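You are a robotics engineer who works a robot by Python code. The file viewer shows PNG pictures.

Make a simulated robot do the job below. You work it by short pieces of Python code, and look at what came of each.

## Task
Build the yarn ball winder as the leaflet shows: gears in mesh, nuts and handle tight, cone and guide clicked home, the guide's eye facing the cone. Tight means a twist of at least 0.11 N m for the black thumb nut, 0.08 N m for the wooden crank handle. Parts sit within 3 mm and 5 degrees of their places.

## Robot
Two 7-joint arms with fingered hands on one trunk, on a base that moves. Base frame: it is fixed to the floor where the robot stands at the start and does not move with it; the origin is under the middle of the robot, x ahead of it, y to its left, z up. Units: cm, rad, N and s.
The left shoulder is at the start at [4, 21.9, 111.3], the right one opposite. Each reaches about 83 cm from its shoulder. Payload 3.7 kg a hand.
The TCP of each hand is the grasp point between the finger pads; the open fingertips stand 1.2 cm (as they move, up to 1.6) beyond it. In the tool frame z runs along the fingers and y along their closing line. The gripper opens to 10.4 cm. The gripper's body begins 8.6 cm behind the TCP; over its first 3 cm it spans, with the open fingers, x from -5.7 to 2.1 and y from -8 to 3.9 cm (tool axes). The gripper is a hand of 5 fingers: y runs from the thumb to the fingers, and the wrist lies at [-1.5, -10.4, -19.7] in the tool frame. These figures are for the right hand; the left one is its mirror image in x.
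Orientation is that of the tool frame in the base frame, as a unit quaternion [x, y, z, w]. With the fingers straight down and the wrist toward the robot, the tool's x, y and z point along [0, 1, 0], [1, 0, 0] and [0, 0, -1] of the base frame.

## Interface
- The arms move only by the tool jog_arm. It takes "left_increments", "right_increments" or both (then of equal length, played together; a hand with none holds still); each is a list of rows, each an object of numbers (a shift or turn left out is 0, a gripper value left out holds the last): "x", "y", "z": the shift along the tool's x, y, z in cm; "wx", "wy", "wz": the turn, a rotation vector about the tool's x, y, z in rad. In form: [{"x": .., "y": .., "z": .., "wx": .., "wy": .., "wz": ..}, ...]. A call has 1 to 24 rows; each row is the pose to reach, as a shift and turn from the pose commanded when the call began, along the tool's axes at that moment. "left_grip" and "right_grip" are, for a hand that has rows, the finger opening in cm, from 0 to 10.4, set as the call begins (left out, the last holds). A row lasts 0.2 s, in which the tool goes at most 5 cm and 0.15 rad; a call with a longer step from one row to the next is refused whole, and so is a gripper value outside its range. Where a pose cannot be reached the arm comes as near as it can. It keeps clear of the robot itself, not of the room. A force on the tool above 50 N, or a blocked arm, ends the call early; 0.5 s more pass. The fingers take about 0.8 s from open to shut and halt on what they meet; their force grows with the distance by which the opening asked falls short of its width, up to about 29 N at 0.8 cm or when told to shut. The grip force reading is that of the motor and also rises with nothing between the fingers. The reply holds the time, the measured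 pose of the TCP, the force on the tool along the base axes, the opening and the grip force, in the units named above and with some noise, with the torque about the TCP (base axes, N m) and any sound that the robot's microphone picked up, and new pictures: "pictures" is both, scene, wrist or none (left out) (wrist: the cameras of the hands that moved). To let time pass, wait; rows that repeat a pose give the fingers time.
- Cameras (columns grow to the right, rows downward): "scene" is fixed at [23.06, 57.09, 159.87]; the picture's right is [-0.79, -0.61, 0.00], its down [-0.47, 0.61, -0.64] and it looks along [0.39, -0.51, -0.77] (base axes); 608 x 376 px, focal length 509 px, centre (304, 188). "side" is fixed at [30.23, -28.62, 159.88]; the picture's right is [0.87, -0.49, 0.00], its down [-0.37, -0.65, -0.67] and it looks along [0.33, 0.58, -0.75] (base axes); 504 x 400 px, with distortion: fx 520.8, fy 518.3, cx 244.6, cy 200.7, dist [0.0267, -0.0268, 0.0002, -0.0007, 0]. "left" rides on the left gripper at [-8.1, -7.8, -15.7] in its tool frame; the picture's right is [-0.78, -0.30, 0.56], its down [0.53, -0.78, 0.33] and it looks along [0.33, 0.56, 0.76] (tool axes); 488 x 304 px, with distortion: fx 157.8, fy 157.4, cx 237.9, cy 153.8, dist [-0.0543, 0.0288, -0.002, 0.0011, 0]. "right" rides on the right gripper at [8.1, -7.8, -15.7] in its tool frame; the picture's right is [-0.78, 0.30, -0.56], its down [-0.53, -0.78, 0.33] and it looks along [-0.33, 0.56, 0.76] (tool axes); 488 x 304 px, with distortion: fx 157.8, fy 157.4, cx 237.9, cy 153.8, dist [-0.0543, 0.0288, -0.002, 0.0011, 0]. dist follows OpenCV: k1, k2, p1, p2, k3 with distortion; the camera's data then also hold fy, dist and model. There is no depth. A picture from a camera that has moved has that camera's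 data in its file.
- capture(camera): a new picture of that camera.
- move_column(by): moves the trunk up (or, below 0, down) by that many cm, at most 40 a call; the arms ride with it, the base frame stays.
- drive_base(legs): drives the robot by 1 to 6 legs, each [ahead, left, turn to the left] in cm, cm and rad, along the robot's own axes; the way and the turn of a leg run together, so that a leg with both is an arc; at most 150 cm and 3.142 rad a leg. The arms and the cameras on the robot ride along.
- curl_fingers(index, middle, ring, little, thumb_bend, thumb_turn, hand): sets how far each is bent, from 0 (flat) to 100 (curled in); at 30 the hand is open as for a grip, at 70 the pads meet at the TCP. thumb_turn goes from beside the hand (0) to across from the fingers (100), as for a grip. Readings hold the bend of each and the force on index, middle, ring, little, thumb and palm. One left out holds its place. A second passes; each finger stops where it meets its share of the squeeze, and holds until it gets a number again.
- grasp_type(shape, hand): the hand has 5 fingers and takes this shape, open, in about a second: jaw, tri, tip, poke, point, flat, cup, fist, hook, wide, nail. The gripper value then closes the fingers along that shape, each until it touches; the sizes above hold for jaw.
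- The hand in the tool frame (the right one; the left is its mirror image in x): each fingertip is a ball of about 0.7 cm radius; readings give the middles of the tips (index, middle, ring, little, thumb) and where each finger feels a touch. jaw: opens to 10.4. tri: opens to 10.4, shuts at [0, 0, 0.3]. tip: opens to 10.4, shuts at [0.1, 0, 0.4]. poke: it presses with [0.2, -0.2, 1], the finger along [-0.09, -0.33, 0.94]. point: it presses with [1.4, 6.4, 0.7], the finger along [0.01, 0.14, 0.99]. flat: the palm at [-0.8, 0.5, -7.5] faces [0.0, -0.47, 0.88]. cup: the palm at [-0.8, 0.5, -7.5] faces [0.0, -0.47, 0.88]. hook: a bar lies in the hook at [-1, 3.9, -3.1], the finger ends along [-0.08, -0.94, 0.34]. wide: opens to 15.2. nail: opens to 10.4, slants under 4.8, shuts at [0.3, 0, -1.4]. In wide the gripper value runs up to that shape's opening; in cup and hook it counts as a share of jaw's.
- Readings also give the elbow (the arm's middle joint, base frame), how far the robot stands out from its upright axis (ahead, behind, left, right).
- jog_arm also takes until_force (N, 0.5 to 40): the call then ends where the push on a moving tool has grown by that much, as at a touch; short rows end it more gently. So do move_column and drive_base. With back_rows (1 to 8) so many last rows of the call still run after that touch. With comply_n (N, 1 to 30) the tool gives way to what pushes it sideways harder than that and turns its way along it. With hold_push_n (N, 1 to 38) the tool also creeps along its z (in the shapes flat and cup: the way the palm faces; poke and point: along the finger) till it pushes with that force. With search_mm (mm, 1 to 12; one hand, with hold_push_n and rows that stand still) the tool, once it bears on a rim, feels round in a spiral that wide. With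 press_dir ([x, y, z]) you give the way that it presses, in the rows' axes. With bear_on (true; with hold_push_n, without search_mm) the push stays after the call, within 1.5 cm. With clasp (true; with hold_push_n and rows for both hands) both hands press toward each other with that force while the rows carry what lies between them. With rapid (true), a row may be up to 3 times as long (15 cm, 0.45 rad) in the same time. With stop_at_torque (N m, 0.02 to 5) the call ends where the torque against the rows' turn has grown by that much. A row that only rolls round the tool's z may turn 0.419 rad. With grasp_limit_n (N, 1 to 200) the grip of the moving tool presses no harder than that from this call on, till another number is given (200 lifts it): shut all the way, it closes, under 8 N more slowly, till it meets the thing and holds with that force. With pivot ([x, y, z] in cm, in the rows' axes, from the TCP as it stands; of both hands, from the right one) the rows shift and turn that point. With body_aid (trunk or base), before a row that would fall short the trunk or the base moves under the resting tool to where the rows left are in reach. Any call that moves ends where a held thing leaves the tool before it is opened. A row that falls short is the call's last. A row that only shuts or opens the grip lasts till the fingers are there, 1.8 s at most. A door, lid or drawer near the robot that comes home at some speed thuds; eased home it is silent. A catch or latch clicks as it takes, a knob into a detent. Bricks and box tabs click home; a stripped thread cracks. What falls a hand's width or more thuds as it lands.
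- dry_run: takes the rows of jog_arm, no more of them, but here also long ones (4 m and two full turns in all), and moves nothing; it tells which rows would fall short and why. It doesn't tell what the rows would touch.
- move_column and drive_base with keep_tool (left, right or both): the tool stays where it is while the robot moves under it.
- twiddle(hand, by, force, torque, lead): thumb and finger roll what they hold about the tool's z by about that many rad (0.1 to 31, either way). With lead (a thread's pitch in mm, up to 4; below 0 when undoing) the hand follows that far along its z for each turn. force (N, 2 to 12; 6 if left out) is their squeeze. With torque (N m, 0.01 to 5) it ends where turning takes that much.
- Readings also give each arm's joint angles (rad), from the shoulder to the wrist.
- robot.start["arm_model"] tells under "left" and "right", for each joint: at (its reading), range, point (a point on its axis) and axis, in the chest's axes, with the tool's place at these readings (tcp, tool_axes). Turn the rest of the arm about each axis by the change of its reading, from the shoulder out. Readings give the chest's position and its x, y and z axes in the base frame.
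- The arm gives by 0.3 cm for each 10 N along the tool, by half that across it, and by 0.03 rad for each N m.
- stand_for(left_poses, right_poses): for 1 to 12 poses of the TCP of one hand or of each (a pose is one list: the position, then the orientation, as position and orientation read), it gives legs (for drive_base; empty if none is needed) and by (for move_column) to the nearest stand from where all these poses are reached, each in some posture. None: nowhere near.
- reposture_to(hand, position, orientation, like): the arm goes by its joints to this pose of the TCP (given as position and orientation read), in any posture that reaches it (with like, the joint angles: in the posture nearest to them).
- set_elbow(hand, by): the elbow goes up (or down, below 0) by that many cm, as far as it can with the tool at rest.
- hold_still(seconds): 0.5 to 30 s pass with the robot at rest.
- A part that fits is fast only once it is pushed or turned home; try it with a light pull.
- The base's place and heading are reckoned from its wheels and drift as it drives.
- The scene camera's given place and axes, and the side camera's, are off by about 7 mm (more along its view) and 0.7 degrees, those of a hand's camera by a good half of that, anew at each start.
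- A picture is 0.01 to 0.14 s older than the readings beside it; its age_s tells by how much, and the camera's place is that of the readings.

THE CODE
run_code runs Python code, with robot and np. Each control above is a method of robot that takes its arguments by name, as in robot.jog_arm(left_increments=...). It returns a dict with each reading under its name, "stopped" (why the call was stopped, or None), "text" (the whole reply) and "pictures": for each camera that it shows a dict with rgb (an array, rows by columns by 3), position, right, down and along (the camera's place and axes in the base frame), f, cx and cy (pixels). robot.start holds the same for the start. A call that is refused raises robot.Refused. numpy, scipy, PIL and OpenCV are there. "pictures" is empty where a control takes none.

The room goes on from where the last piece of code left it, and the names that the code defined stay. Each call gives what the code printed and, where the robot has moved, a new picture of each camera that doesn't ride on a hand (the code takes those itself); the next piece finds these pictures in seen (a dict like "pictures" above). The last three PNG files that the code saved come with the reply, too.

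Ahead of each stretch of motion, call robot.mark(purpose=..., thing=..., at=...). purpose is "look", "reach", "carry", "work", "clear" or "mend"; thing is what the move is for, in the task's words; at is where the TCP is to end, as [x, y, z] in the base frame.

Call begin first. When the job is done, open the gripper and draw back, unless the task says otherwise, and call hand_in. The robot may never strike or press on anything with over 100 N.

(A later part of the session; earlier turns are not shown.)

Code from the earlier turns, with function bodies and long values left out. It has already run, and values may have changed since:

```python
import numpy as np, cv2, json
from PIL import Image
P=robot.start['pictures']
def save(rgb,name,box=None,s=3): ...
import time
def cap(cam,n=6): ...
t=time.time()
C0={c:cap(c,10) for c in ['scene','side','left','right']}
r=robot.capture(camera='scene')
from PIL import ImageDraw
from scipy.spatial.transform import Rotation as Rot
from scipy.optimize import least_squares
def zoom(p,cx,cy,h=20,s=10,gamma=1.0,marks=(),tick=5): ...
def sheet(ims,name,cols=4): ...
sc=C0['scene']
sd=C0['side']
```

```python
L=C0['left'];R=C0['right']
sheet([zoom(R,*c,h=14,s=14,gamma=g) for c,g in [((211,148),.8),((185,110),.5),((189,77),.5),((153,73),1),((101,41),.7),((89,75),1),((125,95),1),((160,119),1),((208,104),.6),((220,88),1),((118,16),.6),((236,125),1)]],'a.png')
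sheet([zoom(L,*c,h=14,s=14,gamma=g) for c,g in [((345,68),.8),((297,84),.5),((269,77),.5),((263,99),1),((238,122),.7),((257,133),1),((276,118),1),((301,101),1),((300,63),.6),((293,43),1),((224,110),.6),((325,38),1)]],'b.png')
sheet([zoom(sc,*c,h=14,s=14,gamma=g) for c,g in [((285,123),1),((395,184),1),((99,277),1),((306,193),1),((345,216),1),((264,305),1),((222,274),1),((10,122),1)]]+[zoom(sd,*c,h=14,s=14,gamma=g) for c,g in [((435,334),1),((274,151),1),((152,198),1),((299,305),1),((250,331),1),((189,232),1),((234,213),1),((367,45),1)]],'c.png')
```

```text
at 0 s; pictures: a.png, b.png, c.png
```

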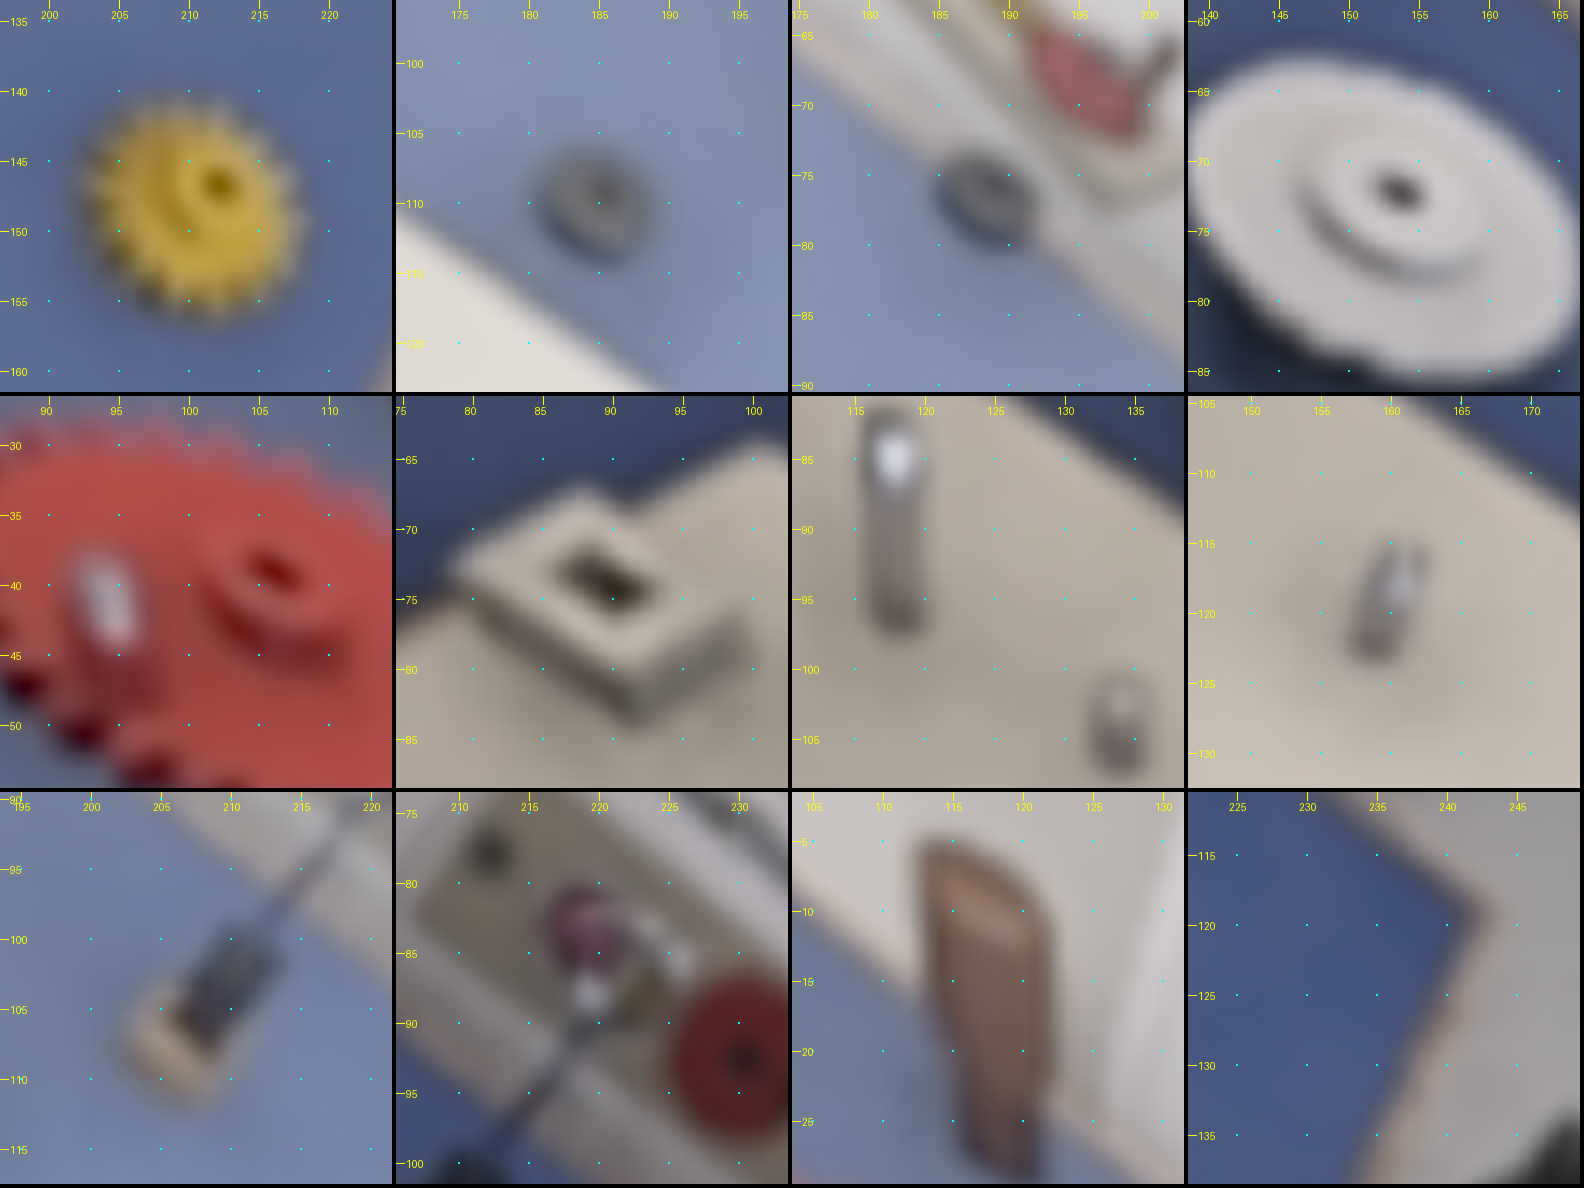

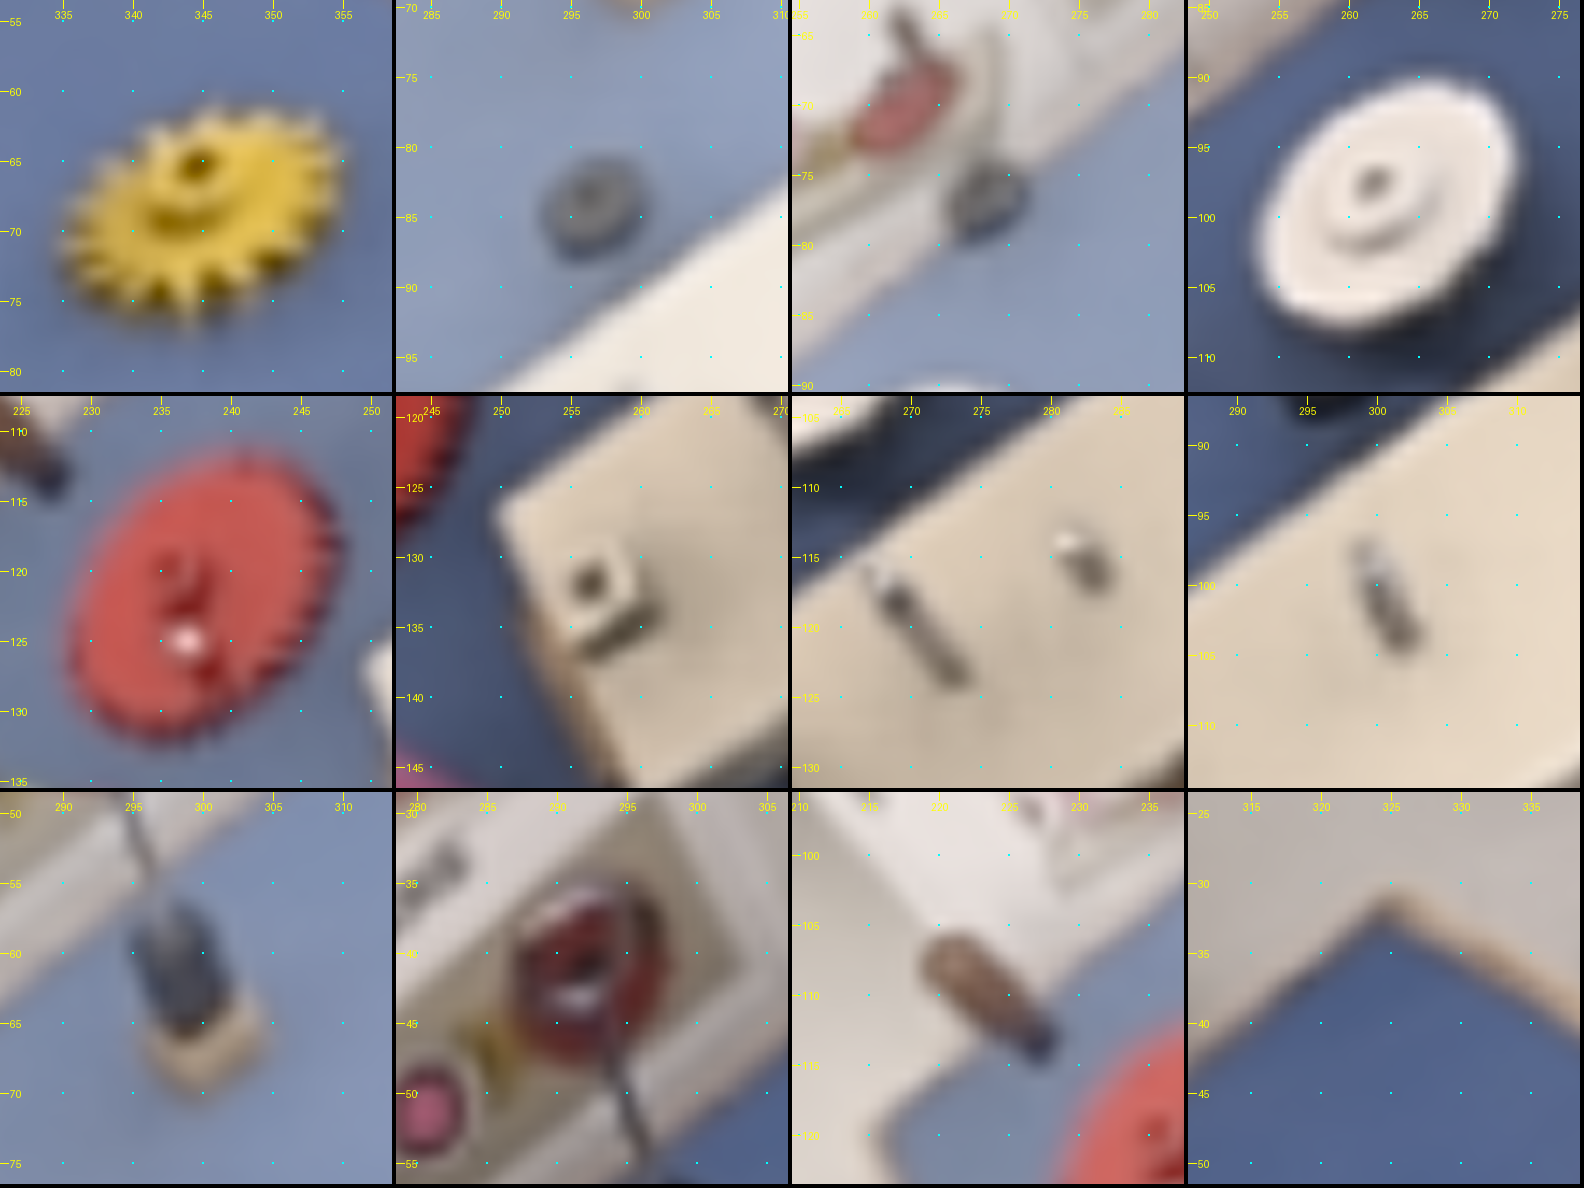

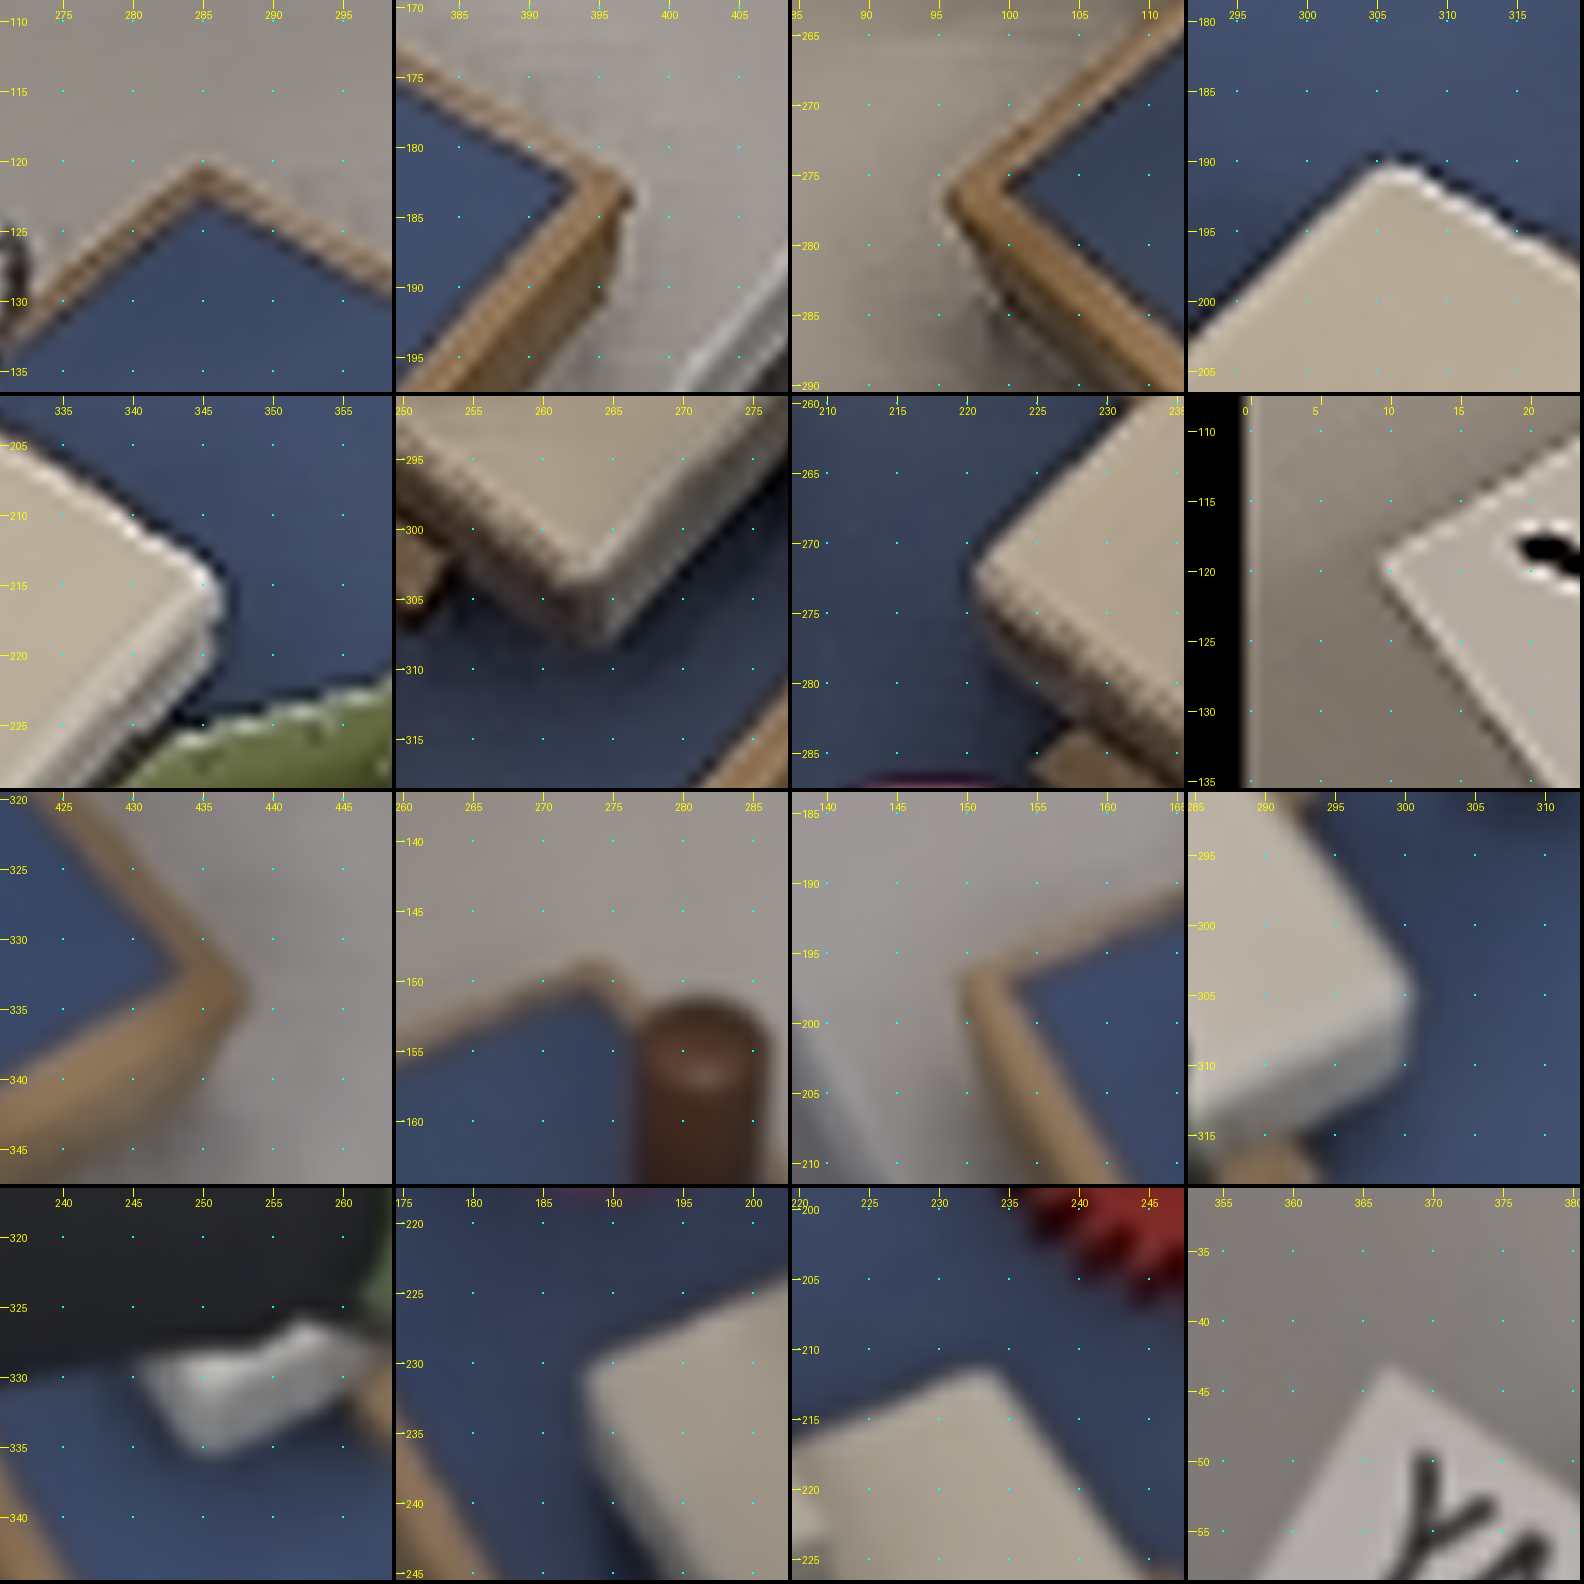

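```python
VIEWS={'sc':('scene',sc),'sd':('side',sd),'L0':('left',L),'R0':('right',R)}
CORR={c:np.zeros(6) for c in ['scene','side','left','right']}
def camRT(cam,p,corr=None,extra=None):
    c=CORR[cam] if corr is None else corr
    if extra is not None: c=c+extra
    Rm=np.array([p['right'],p['down'],p['along']],float).T
    u,_,vt=np.linalg.svd(Rm);Rm=u@vt
    return Rm@Rot.from_rotvec(c[3:]).as_matrix(), np.array(p['position'],float)+Rm@c[:3]
def proj(cam,p,X,corr=None,extra=None):
    Rm,t=camRT(cam,p,corr,extra)
    X=np.array(X,float);Y=(X-t)@Rm
    x=Y[...,0]/Y[...,2];y=Y[...,1]/Y[...,2]
    k1,k2,p1,p2,k3=p.get('dist',np.zeros(5))
    r2=x*x+y*y;f=1+k1*r2+k2*r2*r2+k3*r2**3
    xd=x*f+2*p1*x*y+p2*(r2+2*x*x);yd=y*f+p1*(r2+2*y*y)+2*p2*x*y
    return np.stack([p['f']*xd+p['cx'],p.get('fy',p['f'])*yd+p['cy']],-1)
def ray(cam,p,uv):
    Rm,t=camRT(cam,p)
    K=np.array([[p['f'],0,p['cx']],[0,p.get('fy',p['f']),p['cy']],[0,0,1]])
    n=cv2.undistortPointsIter(np.array(uv,float).reshape(-1,1,2),K,np.array(p.get('dist',np.zeros(5)),float),None,None,(3,50,1e-9)).reshape(-1,2)
    d=np.c_[n,np.ones(len(n))]@Rm.T
    return t,d/np.linalg.norm(d,axis=1,keepdims=True)
def onz(cam,p,uv,z):
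    t,d=ray(cam,p,uv);X=t+d*((z-t[2])/d[:,2:3]);return X[0] if np.ndim(uv)==1 else X
def tri(obs):
    A=np.zeros((3,3));b=np.zeros(3)
    for cam,p,uv in obs:
        t,d=ray(cam,p,uv);d=d[0];M=np.eye(3)-np.outer(d,d);A+=M;b+=M@t
    return np.linalg.solve(A,b)
OBS={
'yel':{'sc':(338.95,169.7),'sd':(319.5,351.5),'R0':(212.15,146.7),'L0':(344.6,65.3)},
'nutA':{'sc':(278.5,192.5),'sd':(308.9,281.7),'R0':(185.5,109.2),'L0':(296.2,83.3)},
'nutB':{'sc':(215.3,179.9),'sd':(346.3,234.1),'R0':(189.0,75.9)},
'wht':{'sc':(228.1,216.9),'sd':(284.9,224.1),'R0':(153.6,72.25),'L0':(261.8,97.6)},
'red':{'sc':(176.3,264.8),'sd':(254.5,185.8),'R0':(106.2,39.1),'L0':(235.4,119.7)},
'sock':{'sc':(246.2,276.8),'sd':(214.8,221.2),'R0':(89.3,73.7),'L0':(256.4,131.9)},
'cone':{'sc':(216.1,298.0),'sd':(186.2,176.3)},
'matFR':{'sc':(285.1,123.0),'sd':(433.4,332.6),'R0':(241.5,119.4),'L0':(324.7,32.8)},
'matFL':{'sc':(99.4,276.0),'sd':(273.5,150.8)},
'leafTL':{'sc':(9.2,119.6),'sd':(366.8,42.9)},
'p1b':{'sc':(269.5,258.3),'sd':(228.9,247.0),'R0':(118.1,96.3),'L0':(272.9,123.4)},
'p2b':{'sc':(283.1,244.9),'R0':(133.7,106.2),'L0':(283.1,116.4)},
'p3b':{'sc':(305.0,222.0),'R0':(158.6,122.3),'L0':(301.8,103.8)},
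}
def BA(OBS,extra_res=None,sig=0.3,verbose=True):
    cams=list(CORR);names=list(OBS);hv=[v for v in VIEWS if VIEWS[v][0] in('left','right')]
    X0=[tri([(VIEWS[v][0],VIEWS[v][1],uv) for v,uv in OBS[n].items()]) if n not in INIT else INIT[n] for n in names]
    x0=np.r_[np.concatenate([CORR[c] for c in cams]),np.zeros(6*len(hv)),np.concatenate(X0)]
    def unpack(x):
        co={c:x[6*i:6*i+6] for i,c in enumerate(cams)};k=6*len(cams)
        ex={v:x[k+6*i:k+6*i+6] for i,v in enumerate(hv)};k+=6*len(hv)
        return co,ex,{n:x[k+3*i:k+3*i+3] for i,n in enumerate(names)}
    def f(x):
        co,ex,X=unpack(x);r=[]
        for v,(c,p) in VIEWS.items():
            ns=[n for n in names if v in OBS[n]]
            if ns: r.append(((proj(c,p,[X[n] for n in ns],co[c],ex.get(v))-np.array([OBS[n][v] for n in ns]))/sig).ravel())
        for c in cams:
            s=1 if c in('scene','side') else .55
            r.append(co[c]/(s*np.array([.4,.4,.7,.008,.008,.008])))
        for v in hv: r.append(ex[v]/np.array([.04,.04,.04,.0015,.0015,.0015]))
        if extra_res: r.append(np.array(extra_res(X)))
        return np.concatenate(r)
    s=least_squares(f,x0,loss='soft_l1',f_scale=2)
    co,ex,X=unpack(s.x)
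    cov=np.linalg.inv(s.jac.T@s.jac);_,_,SD=unpack(np.sqrt(np.diag(cov)))
    for c in cams: CORR[c]=co[c].copy()
    if verbose:
        for c in cams: print(c,np.round(co[c],4))
        for n in names: print(n,np.round(X[n],2),np.round(SD[n],2),{v:np.round(proj(VIEWS[v][0],VIEWS[v][1],X[n],None,ex.get(v))-OBS[n][v],1).tolist() for v in OBS[n]})
    EX.update(ex)
    return X
INIT={};EX={}
def er(X): return [(X['nutA'][2]-X['nutB'][2])/.03,(X['matFR'][2]-X['matFL'][2])/.08,(X['p1b'][2]-X['p2b'][2])/.05,(X['p1b'][2]-X['p3b'][2])/.05]
np.set_printoptions(suppress=True,linewidth=200)
X=BA(OBS,er)
```

```text
scene [ 0.4168 -0.4352 -0.5248  0.0061  0.0032 -0.0047]
side [ 0.3131 -0.4822  0.3391  0.0111  0.0026  0.0048]
left [-0.0457  0.0722  0.2062 -0.0004  0.     -0.0014]
right [-0.0609  0.1227  0.206  -0.0008 -0.0006  0.0042]
yel [58.82 -2.04 85.4 ] [0.37 0.25 0.5 ] {'sc': [0.1, -0.1], 'sd': [0.1, -0.0], 'R0': [-0.2, 0.2], 'L0': [-0.1, -0.1]}
nutA [64.93  9.58 84.76] [0.42 0.22 0.51] {'sc': [0.0, -0.0], 'sd': [0.1, -0.1], 'R0': [-0.2, 0.0], 'L0': [0.2, -0.0]}
nutB [76.82 14.77 84.76] [0.53 0.23 0.51] {'sc': [0.1, 0.1], 'sd': [0.1, 0.0], 'R0': [-0.1, -0.1]}
wht [67.23 20.97 86.92] [0.43 0.23 0.48] {'sc': [0.1, 0.0], 'sd': [0.1, -0.0], 'R0': [-0.0, -0.0], 'L0': [-0.1, 0.0]}
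red [68.02 33.26 85.53] [0.45 0.29 0.5 ] {'sc': [-0.0, 0.1], 'sd': [0.0, 0.1], 'R0': [-0.0, -0.2], 'L0': [0.2, -0.1]}
sock [56.47 28.14 86.71] [0.35 0.24 0.48] {'sc': [-0.0, 0.1], 'sd': [-0.3, -0.1], 'R0': [0.3, 0.1], 'L0': [-0.2, -0.1]}
cone [54.93 35.79 92.53] [0.34 0.28 0.43] {'sc': [0.1, 0.0], 'sd': [0.1, -0.1]}
matFR [77.38 -7.71 83.36] [0.55 0.31 0.55] {'sc': [-0.1, 0.2], 'sd': [-0.0, 0.1], 'R0': [0.2, -0.0], 'L0': [-0.1, -0.1]}
matFL [78.17 42.27 83.34] [0.56 0.36 0.55] {'sc': [0.1, 0.0], 'sd': [0.0, -0.1]}
leafTL [ 95.05  37.7  106.87] [0.66 0.34 0.35] {'sc': [-0.1, -0.1], 'sd': [-0.1, 0.2]}
p1b [56.33 22.42 85.46] [0.35 0.22 0.49] {'sc': [-0.0, -0.1], 'sd': [-0.1, 0.0], 'R0': [-0.0, -0.2], 'L0': [0.2, 0.0]}
p2b [56.26 18.81 85.46] [0.35 0.21 0.49] {'sc': [-0.1, -0.2], 'R0': [-0.1, 0.1], 'L0': [0.0, 0.2]}
p3b [56.23 12.49 85.47] [0.35 0.2  0.49] {'sc': [-0.1, 0.0], 'R0': [0.1, 0.1], 'L0': [-0.1, 0.0]}
at 0 s; pictures: none, as the robot has not moved
```

```python
def circ(c,r,n=48):
    a=np.linspace(0,2*np.pi,n+1);return np.array(c)+np.c_[r*np.cos(a),r*np.sin(a),0*a]
def T(*o): return tri([(VIEWS[v][0],VIEWS[v][1],uv) for v,uv in o])
print('p1 top',T(('sc',(268.1,243.0)),('sd',(228.2,231.3)),('R0',(117.6,82.3))))
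print('p2 top',T(('sc',(282.9,238.6)),('sd',(238.5,255.3)),('R0',(134,101.6))))
print('p3 top',T(('sc',(305.0,211.6)),('R0',(161.2,115.8)),('L0',(299,97.6))))
print('stud top',T(('sc',(186.2,272.8)),('sd',(240.2,186.8)),('R0',(93.4,38.8))))
print('handle top',T(('sc',(130.0,242.3)),('sd',(281.6,154.6))))
print('handle bot',T(('sc',(136.6,257.6)),('sd',(280.2,171.2))))
print('guide blk top',T(('sc',(269.8,155.7)),('sd',(355.8,278.0))))
print('ring',T(('sc',(268.3,130.3)),('sd',(362.5,254.3))))
for n,u in [('blk corners sc',[(264.8,155.7),(270,152.5),(274.9,155.0),(270,158.8)])]: print(n,onz('scene',sc,u,87.3))
print(onz('side',sd,[(350,276.8),(356.5,273.5),(361.8,279.3),(355,282.8)],87.3))
print('sock',onz('scene',sc,[(237.5,277.8),(246,269.6),(255.5,276),(246.8,284.8)],86.7),onz('side',sd,[(206.5,219),(217,215),(222,223.5),(212,227.3)],86.7))
print('leaflet',T(('sc',(116.5,257.5)),('sd',(295,174.5))),T(('sc',(263,138)),('sd',(429,311))))
zm=83.35
def m(c,r,z): return circ([c[0],c[1],z],r)
mods={'yel':[m(X['yel'],.9,85.4),m(X['yel'],2.4,zm+.8),m(X['yel'],.9,zm+.8)],
'nutA':[m(X['nutA'],1.1,84.76),m(X['nutA'],1.1,zm)],
'wht':[m(X['wht'],1.5,86.92),m(X['wht'],3.3,86.2),m(X['wht'],1.8,zm)],
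'red':[m(X['red'],1.0,85.53),m(X['red'],4.5,zm+.8),m(X['red'],1.0,zm+.8)],
'cone':[m(X['cone'],1.7,92.53),m(X['cone'],2.1,zm)]}
ims=[]
for cam,p in [('scene',sc),('side',sd)]:
    for n,h in [('yel',20),('nutA',10),('wht',25),('red',33)]:
        c=proj(cam,p,X[n]);ims.append(zoom(p,c[0],c[1]+2,h,400//(2*h),.7,[proj(cam,p,k) for k in mods[n]]))
for cam,p in [('scene',sc),('side',sd)]:
    c=proj(cam,p,X['cone']-[0,0,5]);ims.append(zoom(p,c[0],c[1],33,6,.7,[proj(cam,p,k) for k in mods['cone']]))
sheet(ims,'a.png')
q=[0.7071,0.7071,0,0]
print(robot.stand_for(left_poses=[[67.2,21,86]+q,[68,33.3,85]+q,[76,39,87]+q,[55,35.8,91]+q,[56.3,12.5,88]+q,[56.3,22.4,100]+q,[76.8,14.8,84.3]+q],right_poses=[[58.8,-2,85]+q,[56.3,18.8,87]+q,[65,9.6,84.3]+q,[69,2,86.5]+q,[56.5,28,89]+q])['text'])
```

```text
p1 top [56.3488202  22.38059157 90.02423827]
p2 top [56.2677418  18.77833964 87.31515078]
p3 top [56.27196656 12.47615207 88.52266476]
stud top [64.97848618 33.61602298 86.46055622]
handle top [75.87614163 35.86804851 88.30517479]
handle bot [75.85923806 35.91811936 83.56633609]
guide blk top [70.85003136  4.97515973 87.45049335]
ring [70.82594901  4.89350636 94.23345013]
blk corners sc [[71.75170307  5.47760444 87.3       ]
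 [71.50876076  4.15904432 87.3       ]
 [70.2885678   4.08976258 87.3       ]
 [70.38446059  5.49208231 87.3       ]]
[[70.22858142  5.70632246 87.3       ]
 [71.57720132  5.69871472 87.3       ]
 [71.61913888  4.34384718 87.3       ]
 [70.21538733  4.35135935 87.3       ]]
sock [[57.49776138 29.14183035 86.7       ]
 [57.43671711 27.11069295 86.7       ]
 [55.37296701 27.05908928 86.7       ]
 [55.40959159 29.17546971 86.7       ]] [[55.43539721 29.33303024 86.7       ]
 [57.57005223 29.23925024 86.7       ]
 [57.40607682 26.95549726 86.7       ]
 [55.40354886 27.06033544 86.7       ]]
leaflet [81.07688066 37.11904701 79.4808041 ] [80.93689015 -3.5475186  80.31833256]
legs: [[15.0, 7.5, 0.0]]
by: 0.0
at 0 s; pictures: scene, side, a.png
```

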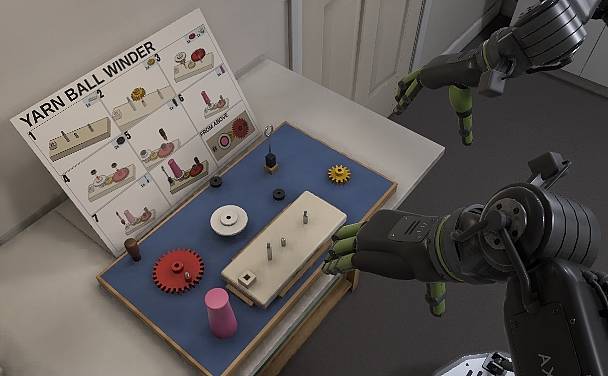

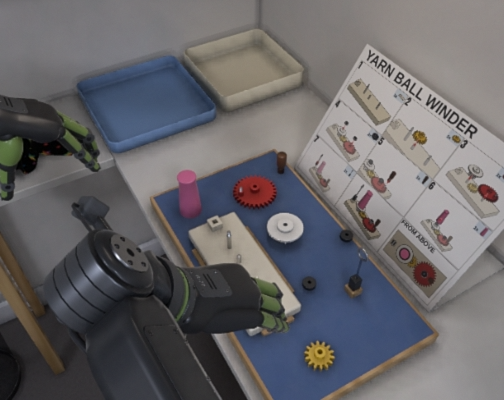

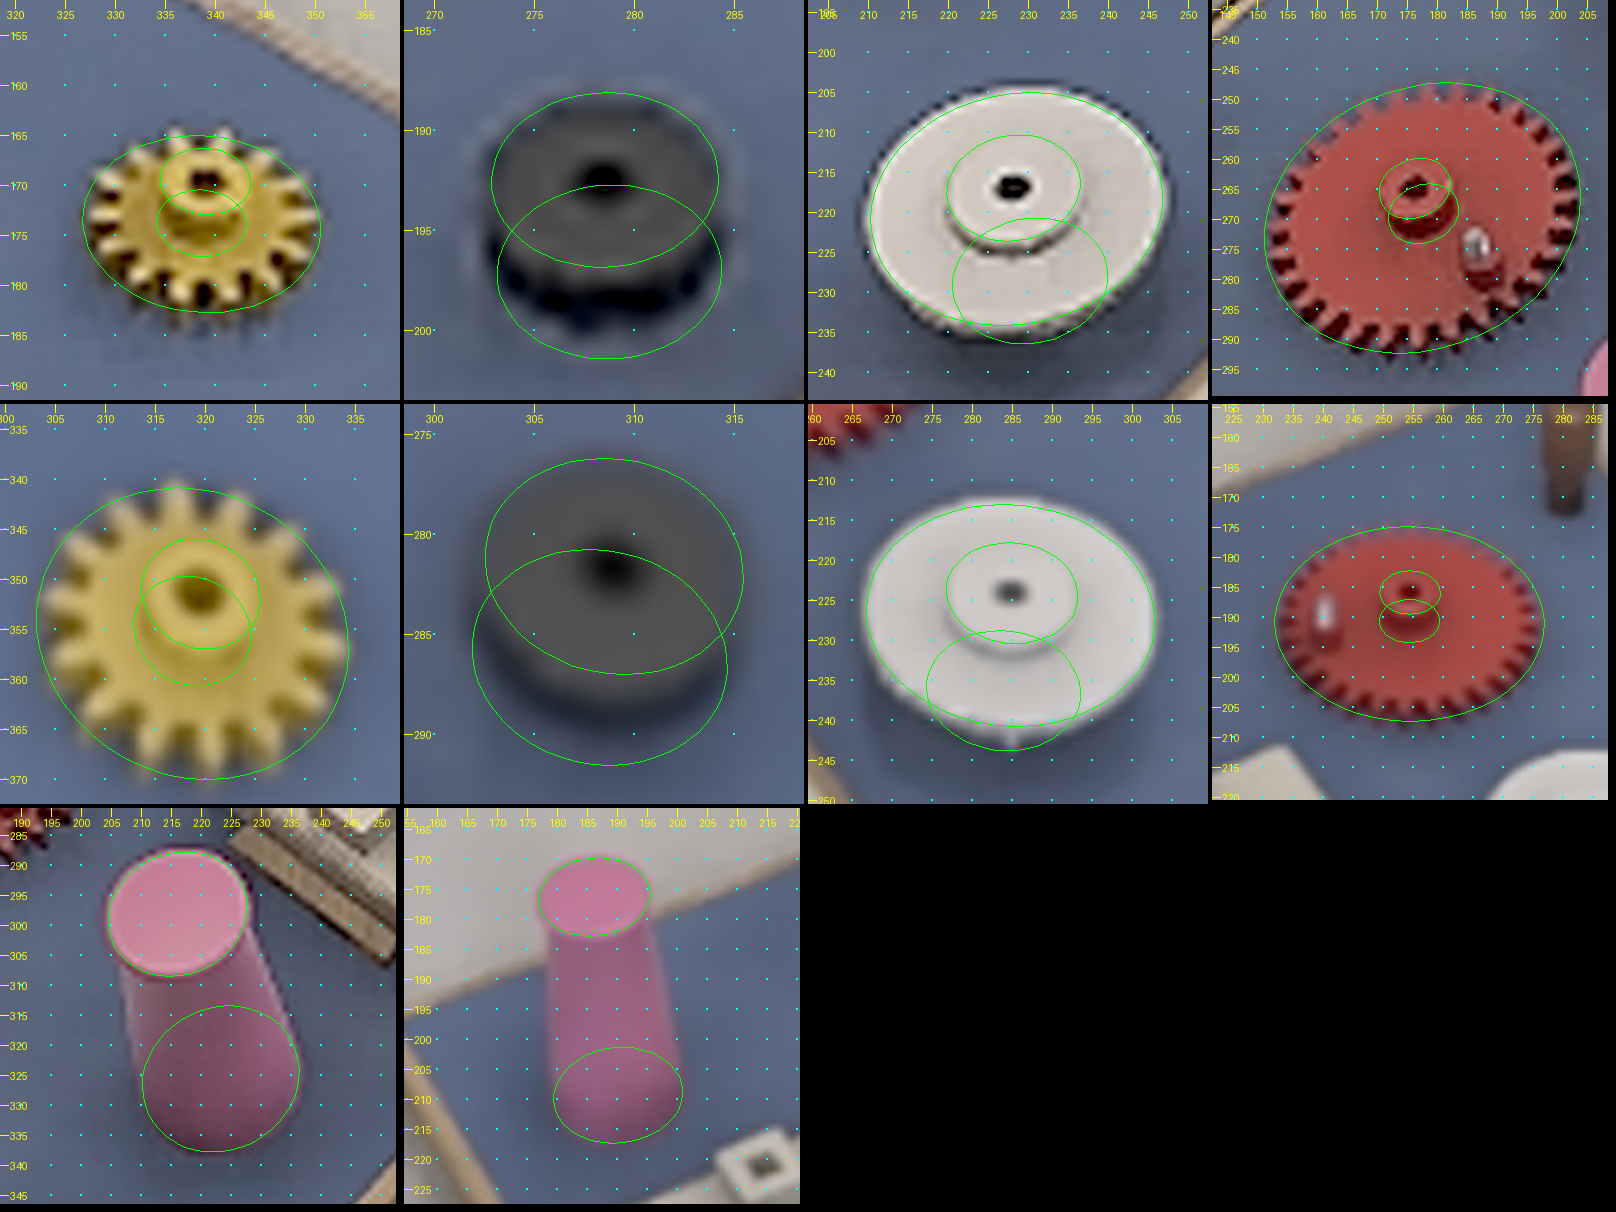

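```python
AM=robot.start['arm_model']
def fk(side,q):
    a=AM[side];Rm=np.eye(3);t=np.zeros(3);pts=[]
    for i in range(7):
        p=np.array(a['point'][i]);ax=np.array(a['axis'][i]);ax=ax/np.linalg.norm(ax)
        pts.append(Rm@p+t)
        Ri=Rot.from_rotvec(ax*(q[i]-a['at'][i])).as_matrix()
        t=Rm@(p-Ri@p)+t;Rm=Rm@Ri
    return Rm@np.array(a['tcp'])+t,Rm@np.array(a['tool_axes']).T,pts
def ik(side,p,Rm,q0,chest):
    rg=np.array(AM[side]['range']);q0=np.clip(q0,rg[:,0]+.06,rg[:,1]-.06)
    def f(q):
        a,b,_=fk(side,q)
        return np.r_[a-(np.array(p)-chest),20*Rot.from_matrix(b@Rm.T).as_rotvec(),.05*(q-q0)]
    s=least_squares(f,q0,bounds=(rg[:,0]+.05,rg[:,1]-.05))
    return s.x,np.linalg.norm(s.fun[:6])
def RD(yaw=0.):  # fingers down, tool y turned by yaw about the vertical
    return Rot.from_euler('z',yaw).as_matrix()@np.array([[0,1,0],[1,0,0],[0,0,-1.]])
S0=robot.start
for ch in [(8,5,111.2),(12,8,111.2),(15,7.5,111.2),(12,14,111.2)]:
    print(ch)
    for side,n,p,yaw in [('left','handle',(75.9,35.9,87),0),('left','nutB',(76.8,14.8,84),0),('left','p3',(56.3,12.5,89),0),('left','conehi',(56.3,22.4,101),0),('right','nutB',(76.8,14.8,84),0.5),('right','nutB',(76.8,14.8,84),0.),('right','p2',(56.3,18.8,87),0),('right','p2',(56.3,18.8,87),0.5),('right','guide',(70.85,5,87),0),('right','sock',(56.5,28.1,89),1.57)]:
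        q,e=ik(side,p,RD(yaw),np.array(S0[side+'_joint angles']),np.array(ch));print('  ',side,n,yaw,np.round(q,2),round(e,2))
# bench and base
print('base front',tri([('left',L,(1150/3,607/3)),('right',R,(432/3,772/3))]))
for z in (15,20,25,30): print(z,onz('left',L,[(1085/3,720/3),(1110/3,640/3),(1200/3,597/3)],z).round(1).tolist(),onz('right',R,[(330/3,718/3),(430/3,755/3),(465/3,860/3),(200/3,750/3)],z).round(1).tolist())
print('bench edge',onz('scene',sc,[(444,149),(400,205),(250,365)],80.3),onz('left',L,[(1400/3,150/3),(720/3,555/3)],80.3))
print('leg foot',onz('scene',sc,(352,293),0),onz('left',L,(1135/3,410/3),0),onz('left',L,(720/3,615/3),0),onz('right',R,(580/3,600/3),0))
```

```text
(8, 5, 111.2)
   left handle 0 [ 1.09  0.55 -0.69  1.05  0.75 -1.22  0.23] 0.0
   left nutB 0 [-1.1   2.52  0.73  1.67  0.99 -0.43  1.52] 13.43
   left p3 0 [-1.1   2.52  0.95  2.1   1.   -0.93  1.7 ] 3.73
   left conehi 0 [-0.6   2.52  0.68  2.04  1.5  -0.83  1.32] 0.0
   right nutB 0.5 [ 1.46 -0.27 -1.77  0.34 -1.57  0.74 -2.95] 1.24
   right nutB 0.0 [ 1.42 -0.35 -1.57  0.31 -2.14  0.93 -2.29] 1.4
   right p2 0 [ 1.55 -0.11 -1.7   1.44 -2.22  1.46 -1.51] 0.0
   right p2 0.5 [ 1.53  0.04 -1.67  1.53 -2.2   1.15 -1.99] 0.0
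   right guide 0 [ 1.52  0.17 -1.65  1.18 -2.17  1.17 -1.97] 0.0
   right sock 1.57 [ 1.78 -0.14 -1.97  1.34 -1.57  0.49 -2.95] 6.32
(12, 8, 111.2)
   left handle 0 [ 0.99  0.61 -0.69  1.34  0.72 -1.31  0.4 ] 0.0
   left nutB 0 [-1.1   2.52  0.76  1.76  0.95 -0.49  1.59] 12.75
   left p3 0 [-1.1   2.52  0.99  2.21  0.97 -0.98  1.8 ] 5.0
   left conehi 0 [-0.61  2.52  0.79  2.18  1.45 -0.94  1.49] 0.0
   right nutB 0.5 [ 1.42 -0.01 -1.55  0.82 -1.95  0.88 -2.71] 0.0
   right nutB 0.0 [ 1.47 -0.12 -1.68  0.79 -2.15  1.07 -2.05] 0.0
   right p2 0 [ 1.55 -0.01 -1.7   1.69 -2.24  1.55 -1.39] 0.0
   right p2 0.5 [ 1.53  0.15 -1.67  1.77 -2.25  1.23 -1.87] 0.0
   right guide 0 [ 1.53  0.32 -1.66  1.47 -2.22  1.24 -1.86] 0.0
   right sock 1.57 [ 1.79 -0.05 -1.94  1.5  -1.57  0.53 -2.95] 4.65
(15, 7.5, 111.2)
   left handle 0 [-1.08  2.5   0.57  1.5   1.45 -0.48  0.99] 0.0
   left nutB 0 [-1.1   2.52  0.76  1.81  0.94 -0.53  1.62] 10.91
   left p3 0 [-1.1   2.52  1.    2.3   0.96 -1.05  1.86] 4.34
   left conehi 0 [-0.5   2.51  0.72  2.29  1.45 -0.91  1.55] 0.0
   right nutB 0.5 [ 1.44  0.06 -1.6   1.03 -2.02  0.91 -2.53] 0.0
   right nutB 0.0 [ 1.48 -0.05 -1.7   0.99 -2.2   1.15 -1.91] 0.0
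   right p2 0 [ 1.55 -0.04 -1.7   1.76 -2.24  1.61 -1.31] 0.0
   right p2 0.5 [ 1.53  0.13 -1.68  1.85 -2.27  1.29 -1.78] 0.0
   right guide 0 [ 1.53  0.35 -1.67  1.6  -2.25  1.3  -1.77] 0.0
   right sock 1.57 [ 1.77 -0.05 -1.9   1.53 -1.57  0.58 -2.95] 3.55
(12, 14, 111.2)
   left handle 0 [-1.1   2.52  0.68  1.55  1.28 -0.5   1.18] 3.49
   left nutB 0 [-1.1   2.52  0.81  1.82  0.91 -0.49  1.66] 16.32
   left p3 0 [-1.1   2.52  1.02  2.22  0.97 -0.89  1.82] 9.15
   left conehi 0 [-1.1   2.52  1.39  2.12  1.3  -1.4   1.53] 0.11
   right nutB 0.5 [ 1.42  0.17 -1.55  1.   -1.95  0.88 -2.72] 0.0
   right nutB 0.0 [ 1.47  0.09 -1.67  1.01 -2.18  1.08 -2.02] 0.0
   right p2 0 [ 1.54  0.18 -1.69  1.87 -2.27  1.55 -1.4 ] 0.0
   right p2 0.5 [ 1.52  0.34 -1.67  1.92 -2.26  1.22 -1.91] 0.0
   right guide 0 [ 1.52  0.49 -1.65  1.56 -2.22  1.2  -1.92] 0.0
   right sock 1.57 [ 1.86  0.09 -2.03  1.66 -1.57  0.46 -2.95] 4.57
base front [26.27481309 -0.06905114 46.27547754]
15 [[15.0, 20.1, 15.0], [24.6, 9.2, 15.0], [25.9, -5.5, 15.0]] [[25.1, 7.4, 15.0], [24.6, -9.8, 15.0], [12.3, -23.7, 15.0], [17.5, 19.3, 15.0]]
20 [[15.5, 20.1, 20.0], [24.6, 9.7, 20.0], [25.8, -4.4, 20.0]] [[25.6, 7.4, 20.0], [25.0, -9.0, 20.0], [13.4, -22.3, 20.0], [18.3, 18.7, 20.0]]
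25 [[15.9, 20.1, 25.0], [24.6, 10.2, 25.0], [25.8, -3.3, 25.0]] [[26.0, 7.3, 25.0], [25.5, -8.3, 25.0], [14.4, -21.0, 25.0], [19.1, 18.1, 25.0]]
30 [[16.4, 20.1, 30.0], [24.6, 10.6, 30.0], [25.7, -2.2, 30.0]] [[26.5, 7.3, 30.0], [26.0, -7.6, 30.0], [15.5, -19.6, 30.0], [19.9, 17.4, 30.0]]
bench edge [[ 46.47474728 -25.42786161  80.3       ]
 [ 46.02917552  -5.69907867  80.3       ]
 [ 48.17446972  37.26340997  80.3       ]] [[ 46.7348277  -18.00748631  80.3       ]
 [ 46.3894135   43.07522451  80.3       ]]
leg foot [ 62.3477799  -23.58922607   0.        ] [ 62.86286574 -24.78909148   0.        ] [66.96652283 90.90765654  0.        ] [ 63.69962899 -26.42752131   0.        ]
at 0 s; pictures: none, as the robot has not moved
```

```python
def RT(yaw,tilt=0,side='left'):
    # tilt>0 leans the hand's body toward its little-finger side, about the closing line
    s=-1 if side=='left' else 1
    return RD(yaw)@Rot.from_euler('y',s*tilt).as_matrix()
print(RT(0,.5).round(2), RT(0,.5,'right').round(2))
qL=np.array([1.4,.4,-1.4,1.5,.9,-1.4,1.2]);qR=np.array(S0['right_joint angles'])
for ch in [(13,0,111.2),(15,0,111.2),(15,4,111.2)]:
    print(ch)
    for side,n,p,Rm in [('left','handle',(75.9,35.9,87.5),RT(0)),('left','red',(68,33.3,85.5),RT(-1.3)),('left','nutB',(76.8,14.8,84.5),RT(0)),('left','nutB',(76.8,14.8,84.5),RT(-.5)),('left','p3',(56.3,12.5,89),RT(0)),('left','conehi',(56.3,22.4,101),RT(0)),('left','cone',(55,35.8,91),RT(0)),('left','guide',(70.85,5,87),RT(-1.57,.5)),('left','guide',(70.85,5,87),RT(-1.57,.35)),('left','sock',(56.5,28.1,89),RT(0,.5)),('right','nutB',(76.8,14.8,84.5),RT(0.3)),('right','p2',(56.3,18.8,87),RT(0)),('right','yel',(58.8,-2,85),RT(0))]:
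        q,e=ik(side,p,Rm,qL if side=='left' else qR,np.array(ch));print('  ',side,n,np.round(q,2),round(e,2),(fk(side,q)[2][3]+ch).round(0))
```

```text
[[ 0.    1.    0.  ]
 [ 0.88  0.   -0.48]
 [-0.48  0.   -0.88]] [[ 0.    1.    0.  ]
 [ 0.88  0.    0.48]
 [ 0.48  0.   -0.88]]
(13, 0, 111.2)
   left handle [ 1.32  0.91 -1.3   1.29  1.15 -1.    0.42] 0.0 [ 37.  46. 107.]
   left red [ 1.07  0.82 -0.8   1.06  1.69 -1.5  -1.21] 0.0 [ 38.  44. 102.]
   left nutB [ 1.34  0.53 -1.43  1.34  0.87 -1.12  0.93] 0.0 [ 45.  36. 105.]
   left nutB [ 1.28  0.56 -1.3   1.24  1.2  -0.96  0.17] 0.0 [ 44.  37. 104.]
   left p3 [ 1.35  0.78 -1.42  2.25  0.8  -1.57  1.42] 0.0 [ 40.  43. 106.]
   left conehi [ 1.56  1.09 -1.19  2.23  1.21 -1.58  1.09] 0.0 [ 33.  49. 112.]
   left cone [ 1.38  1.54 -1.4   2.18  1.13 -1.06  0.76] 0.0 [ 20.  53. 111.]
   left guide [ 1.43 -0.04 -0.97  0.13  1.68 -1.71 -1.2 ] 2.96 [ 48.  19. 108.]
   left guide [ 1.43 -0.05 -0.87  0.13  1.55 -1.67 -1.27] 1.08 [ 48.  19. 108.]
   left sock [ 1.27  1.5  -1.46  2.09  1.43 -0.62  0.78] 0.0 [ 21.  53. 110.]
   right nutB [ 1.44 -0.34 -1.6   0.47 -2.02  0.92 -2.48] 0.0 [ 46. -10. 107.]
   right p2 [ 1.56 -0.27 -1.71  1.41 -2.2   1.52 -1.4 ] 0.0 [ 47. -12. 111.]
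   right yel [ 1.5   0.4  -1.71  1.97 -2.35  1.48 -1.48] 0.0 [ 47. -33. 109.]
(15, 0, 111.2)
   left handle [ 1.32  0.98 -1.31  1.4   1.14 -1.    0.48] 0.0 [ 38.  47. 107.]
   left red [ 1.02  0.89 -0.79  1.18  1.72 -1.47 -1.16] 0.0 [ 38.  46. 101.]
   left nutB [ 1.34  0.57 -1.43  1.45  0.85 -1.16  0.98] 0.0 [ 46.  37. 105.]
   left nutB [ 1.28  0.62 -1.33  1.36  1.18 -0.96  0.26] 0.0 [ 45.  39. 104.]
   left p3 [ 1.34  0.79 -1.42  2.32  0.8  -1.61  1.46] 0.0 [ 42.  43. 106.]
   left conehi [ 1.57  1.12 -1.18  2.3   1.23 -1.6   1.12] 0.0 [ 34.  50. 112.]
   left cone [ 1.39  1.6  -1.42  2.25  1.12 -1.05  0.78] 0.0 [ 20.  54. 111.]
   left guide [ 1.41 -0.05 -0.87  0.13  1.59 -1.75 -1.19] 1.61 [ 50.  19. 108.]
   left guide [ 1.36  0.02 -0.86  0.35  1.56 -1.71 -1.15] 0.0 [ 50.  21. 106.]
   left sock [ 1.29  1.56 -1.5   2.15  1.41 -0.61  0.79] 0.0 [ 21.  53. 111.]
   right nutB [ 1.45 -0.25 -1.64  0.71 -2.07  0.97 -2.31] 0.0 [ 49. -12. 108.]
   right p2 [ 1.56 -0.27 -1.71  1.47 -2.2   1.56 -1.35] 0.0 [ 49. -12. 111.]
   right yel [ 1.49  0.4  -1.72  2.04 -2.36  1.52 -1.43] 0.0 [ 49. -33. 109.]
(15, 4, 111.2)
   left handle [ 1.33  0.93 -1.34  1.46  1.08 -1.04  0.61] 0.0 [ 39.  50. 107.]
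   left red [ 1.02  0.87 -0.83  1.28  1.7  -1.41 -1.05] 0.0 [ 38.  49. 101.]
   left nutB [ 1.34  0.48 -1.45  1.42  0.82 -1.19  1.04] 0.0 [ 47.  39. 105.]
   left nutB [ 1.3   0.54 -1.36  1.35  1.13 -0.97  0.35] 0.0 [ 46.  40. 104.]
   left p3 [ 1.35  0.64 -1.44  2.27  0.78 -1.68  1.53] 0.0 [ 45.  43. 106.]
   left conehi [ 1.58  0.97 -1.2   2.3   1.2  -1.67  1.24] 0.0 [ 38.  51. 112.]
   left cone [ 1.38  1.5  -1.4   2.32  1.05 -1.14  0.93] 0.0 [ 23.  57. 111.]
   left guide [ 1.41 -0.11 -0.9   0.13  1.62 -1.7  -1.15] 1.96 [ 50.  21. 108.]
   left guide [ 1.42 -0.12 -0.84  0.14  1.52 -1.66 -1.22] 0.11 [ 50.  20. 108.]
   left sock [ 1.26  1.48 -1.47  2.22  1.21 -0.65  1.04] 0.0 [ 24.  57. 110.]
   right nutB [ 1.46 -0.09 -1.65  0.92 -2.1   0.99 -2.26] 0.0 [ 50. -13. 108.]
   right p2 [ 1.56 -0.15 -1.71  1.63 -2.22  1.59 -1.32] 0.0 [ 50. -11. 111.]
   right yel [ 1.49  0.54 -1.72  2.12 -2.38  1.49 -1.48] 0.0 [ 47. -33. 109.]
at 0 s; pictures: none, as the robot has not moved
```

```python
for ch in [(13,0,111.2),(15,0,111.2),(15,-3,111.2)]:
    print(ch)
    q=qL.copy()
    for yaw in (0,.4,.8,1.2,1.57):
        q,e=ik('left',(70.85,5,87),RT(yaw,.5),q,np.array(ch));print('  ',yaw,np.round(q,2),round(e,2),(fk('left',q)[2][3]+ch).round(0))
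    q,e=ik('left',(70.85,5,87),RT(1.57,.7),q,np.array(ch));print('  t.7',np.round(q,2),round(e,2),(fk('left',q)[2][3]+ch).round(0))
def quat(Rm): return Rot.from_matrix(Rm).as_quat().tolist()
print(robot.stand_for(left_poses=[[67.2,21,86]+quat(RT(0)),[68,33.3,85]+quat(RT(-1.2)),[76,36,87]+quat(RT(0)),[55,35.8,91]+quat(RT(0)),[56.3,12.5,88]+quat(RT(0)),[56.3,22.4,101]+quat(RT(0)),[76.8,14.8,84.3]+quat(RT(0)),[70.85,5,86.5]+quat(RT(1.57,.55)),[56.5,28.1,88]+quat(RT(0,.55))],right_poses=[[58.8,-2,85]+quat(RT(0)),[56.3,18.8,87]+quat(RT(0))])['text'])
```

```text
(13, 0, 111.2)
   0 [ 1.18  0.62 -1.26  1.64  0.91 -0.94  1.23] 0.0 [ 42.  39. 102.]
   0.4 [ 1.13  0.53 -1.24  1.75  0.56 -1.27  1.75] 0.0 [ 43.  36. 100.]
   0.8 [ 1.12  0.37 -1.25  1.71  0.38 -1.63  2.1 ] 0.0 [44. 32. 99.]
   1.2 [ 1.13  0.18 -1.23  1.54  0.3  -1.92  2.36] 0.0 [46. 26. 98.]
   1.57 [ 1.41  0.05 -1.6   1.26  0.78 -1.96  2.86] 0.0 [ 48.  21. 106.]
  t.7 [ 1.34  0.09 -1.58  1.38  0.56 -1.96  2.95] 0.82 [ 48.  23. 104.]
(15, 0, 111.2)
   0 [ 1.16  0.65 -1.27  1.73  0.88 -0.96  1.29] 0.0 [ 43.  40. 101.]
   0.4 [ 1.11  0.56 -1.24  1.83  0.54 -1.31  1.79] 0.0 [ 44.  37. 100.]
   0.8 [ 1.11  0.39 -1.25  1.79  0.38 -1.68  2.13] 0.0 [46. 32. 98.]
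   1.2 [ 1.17  0.22 -1.32  1.62  0.39 -1.96  2.46] 0.0 [ 48.  27. 100.]
   1.57 [ 1.46  0.07 -1.68  1.36  0.88 -1.96  2.95] 0.16 [ 50.  22. 108.]
  t.7 [ 1.34  0.13 -1.58  1.46  0.58 -1.96  2.95] 2.11 [ 50.  24. 104.]
(15, -3, 111.2)
   0 [ 1.16  0.73 -1.26  1.75  0.93 -0.92  1.23] 0.0 [ 42.  39. 102.]
   0.4 [ 1.11  0.64 -1.23  1.86  0.57 -1.26  1.76] 0.0 [ 43.  36. 100.]
   0.8 [ 1.1   0.48 -1.24  1.84  0.4  -1.65  2.11] 0.0 [45. 32. 99.]
   1.2 [ 1.12  0.3  -1.26  1.69  0.35 -1.96  2.4 ] 0.0 [47. 26. 98.]
   1.57 [ 1.46  0.16 -1.67  1.45  0.87 -1.96  2.95] 0.06 [ 50.  22. 108.]
  t.7 [ 1.33  0.23 -1.58  1.56  0.57 -1.96  2.95] 1.89 [ 49.  24. 104.]
legs: [[15.0, 0.0, 0.0]]
by: 0.0
at 0 s; pictures: scene, side
```

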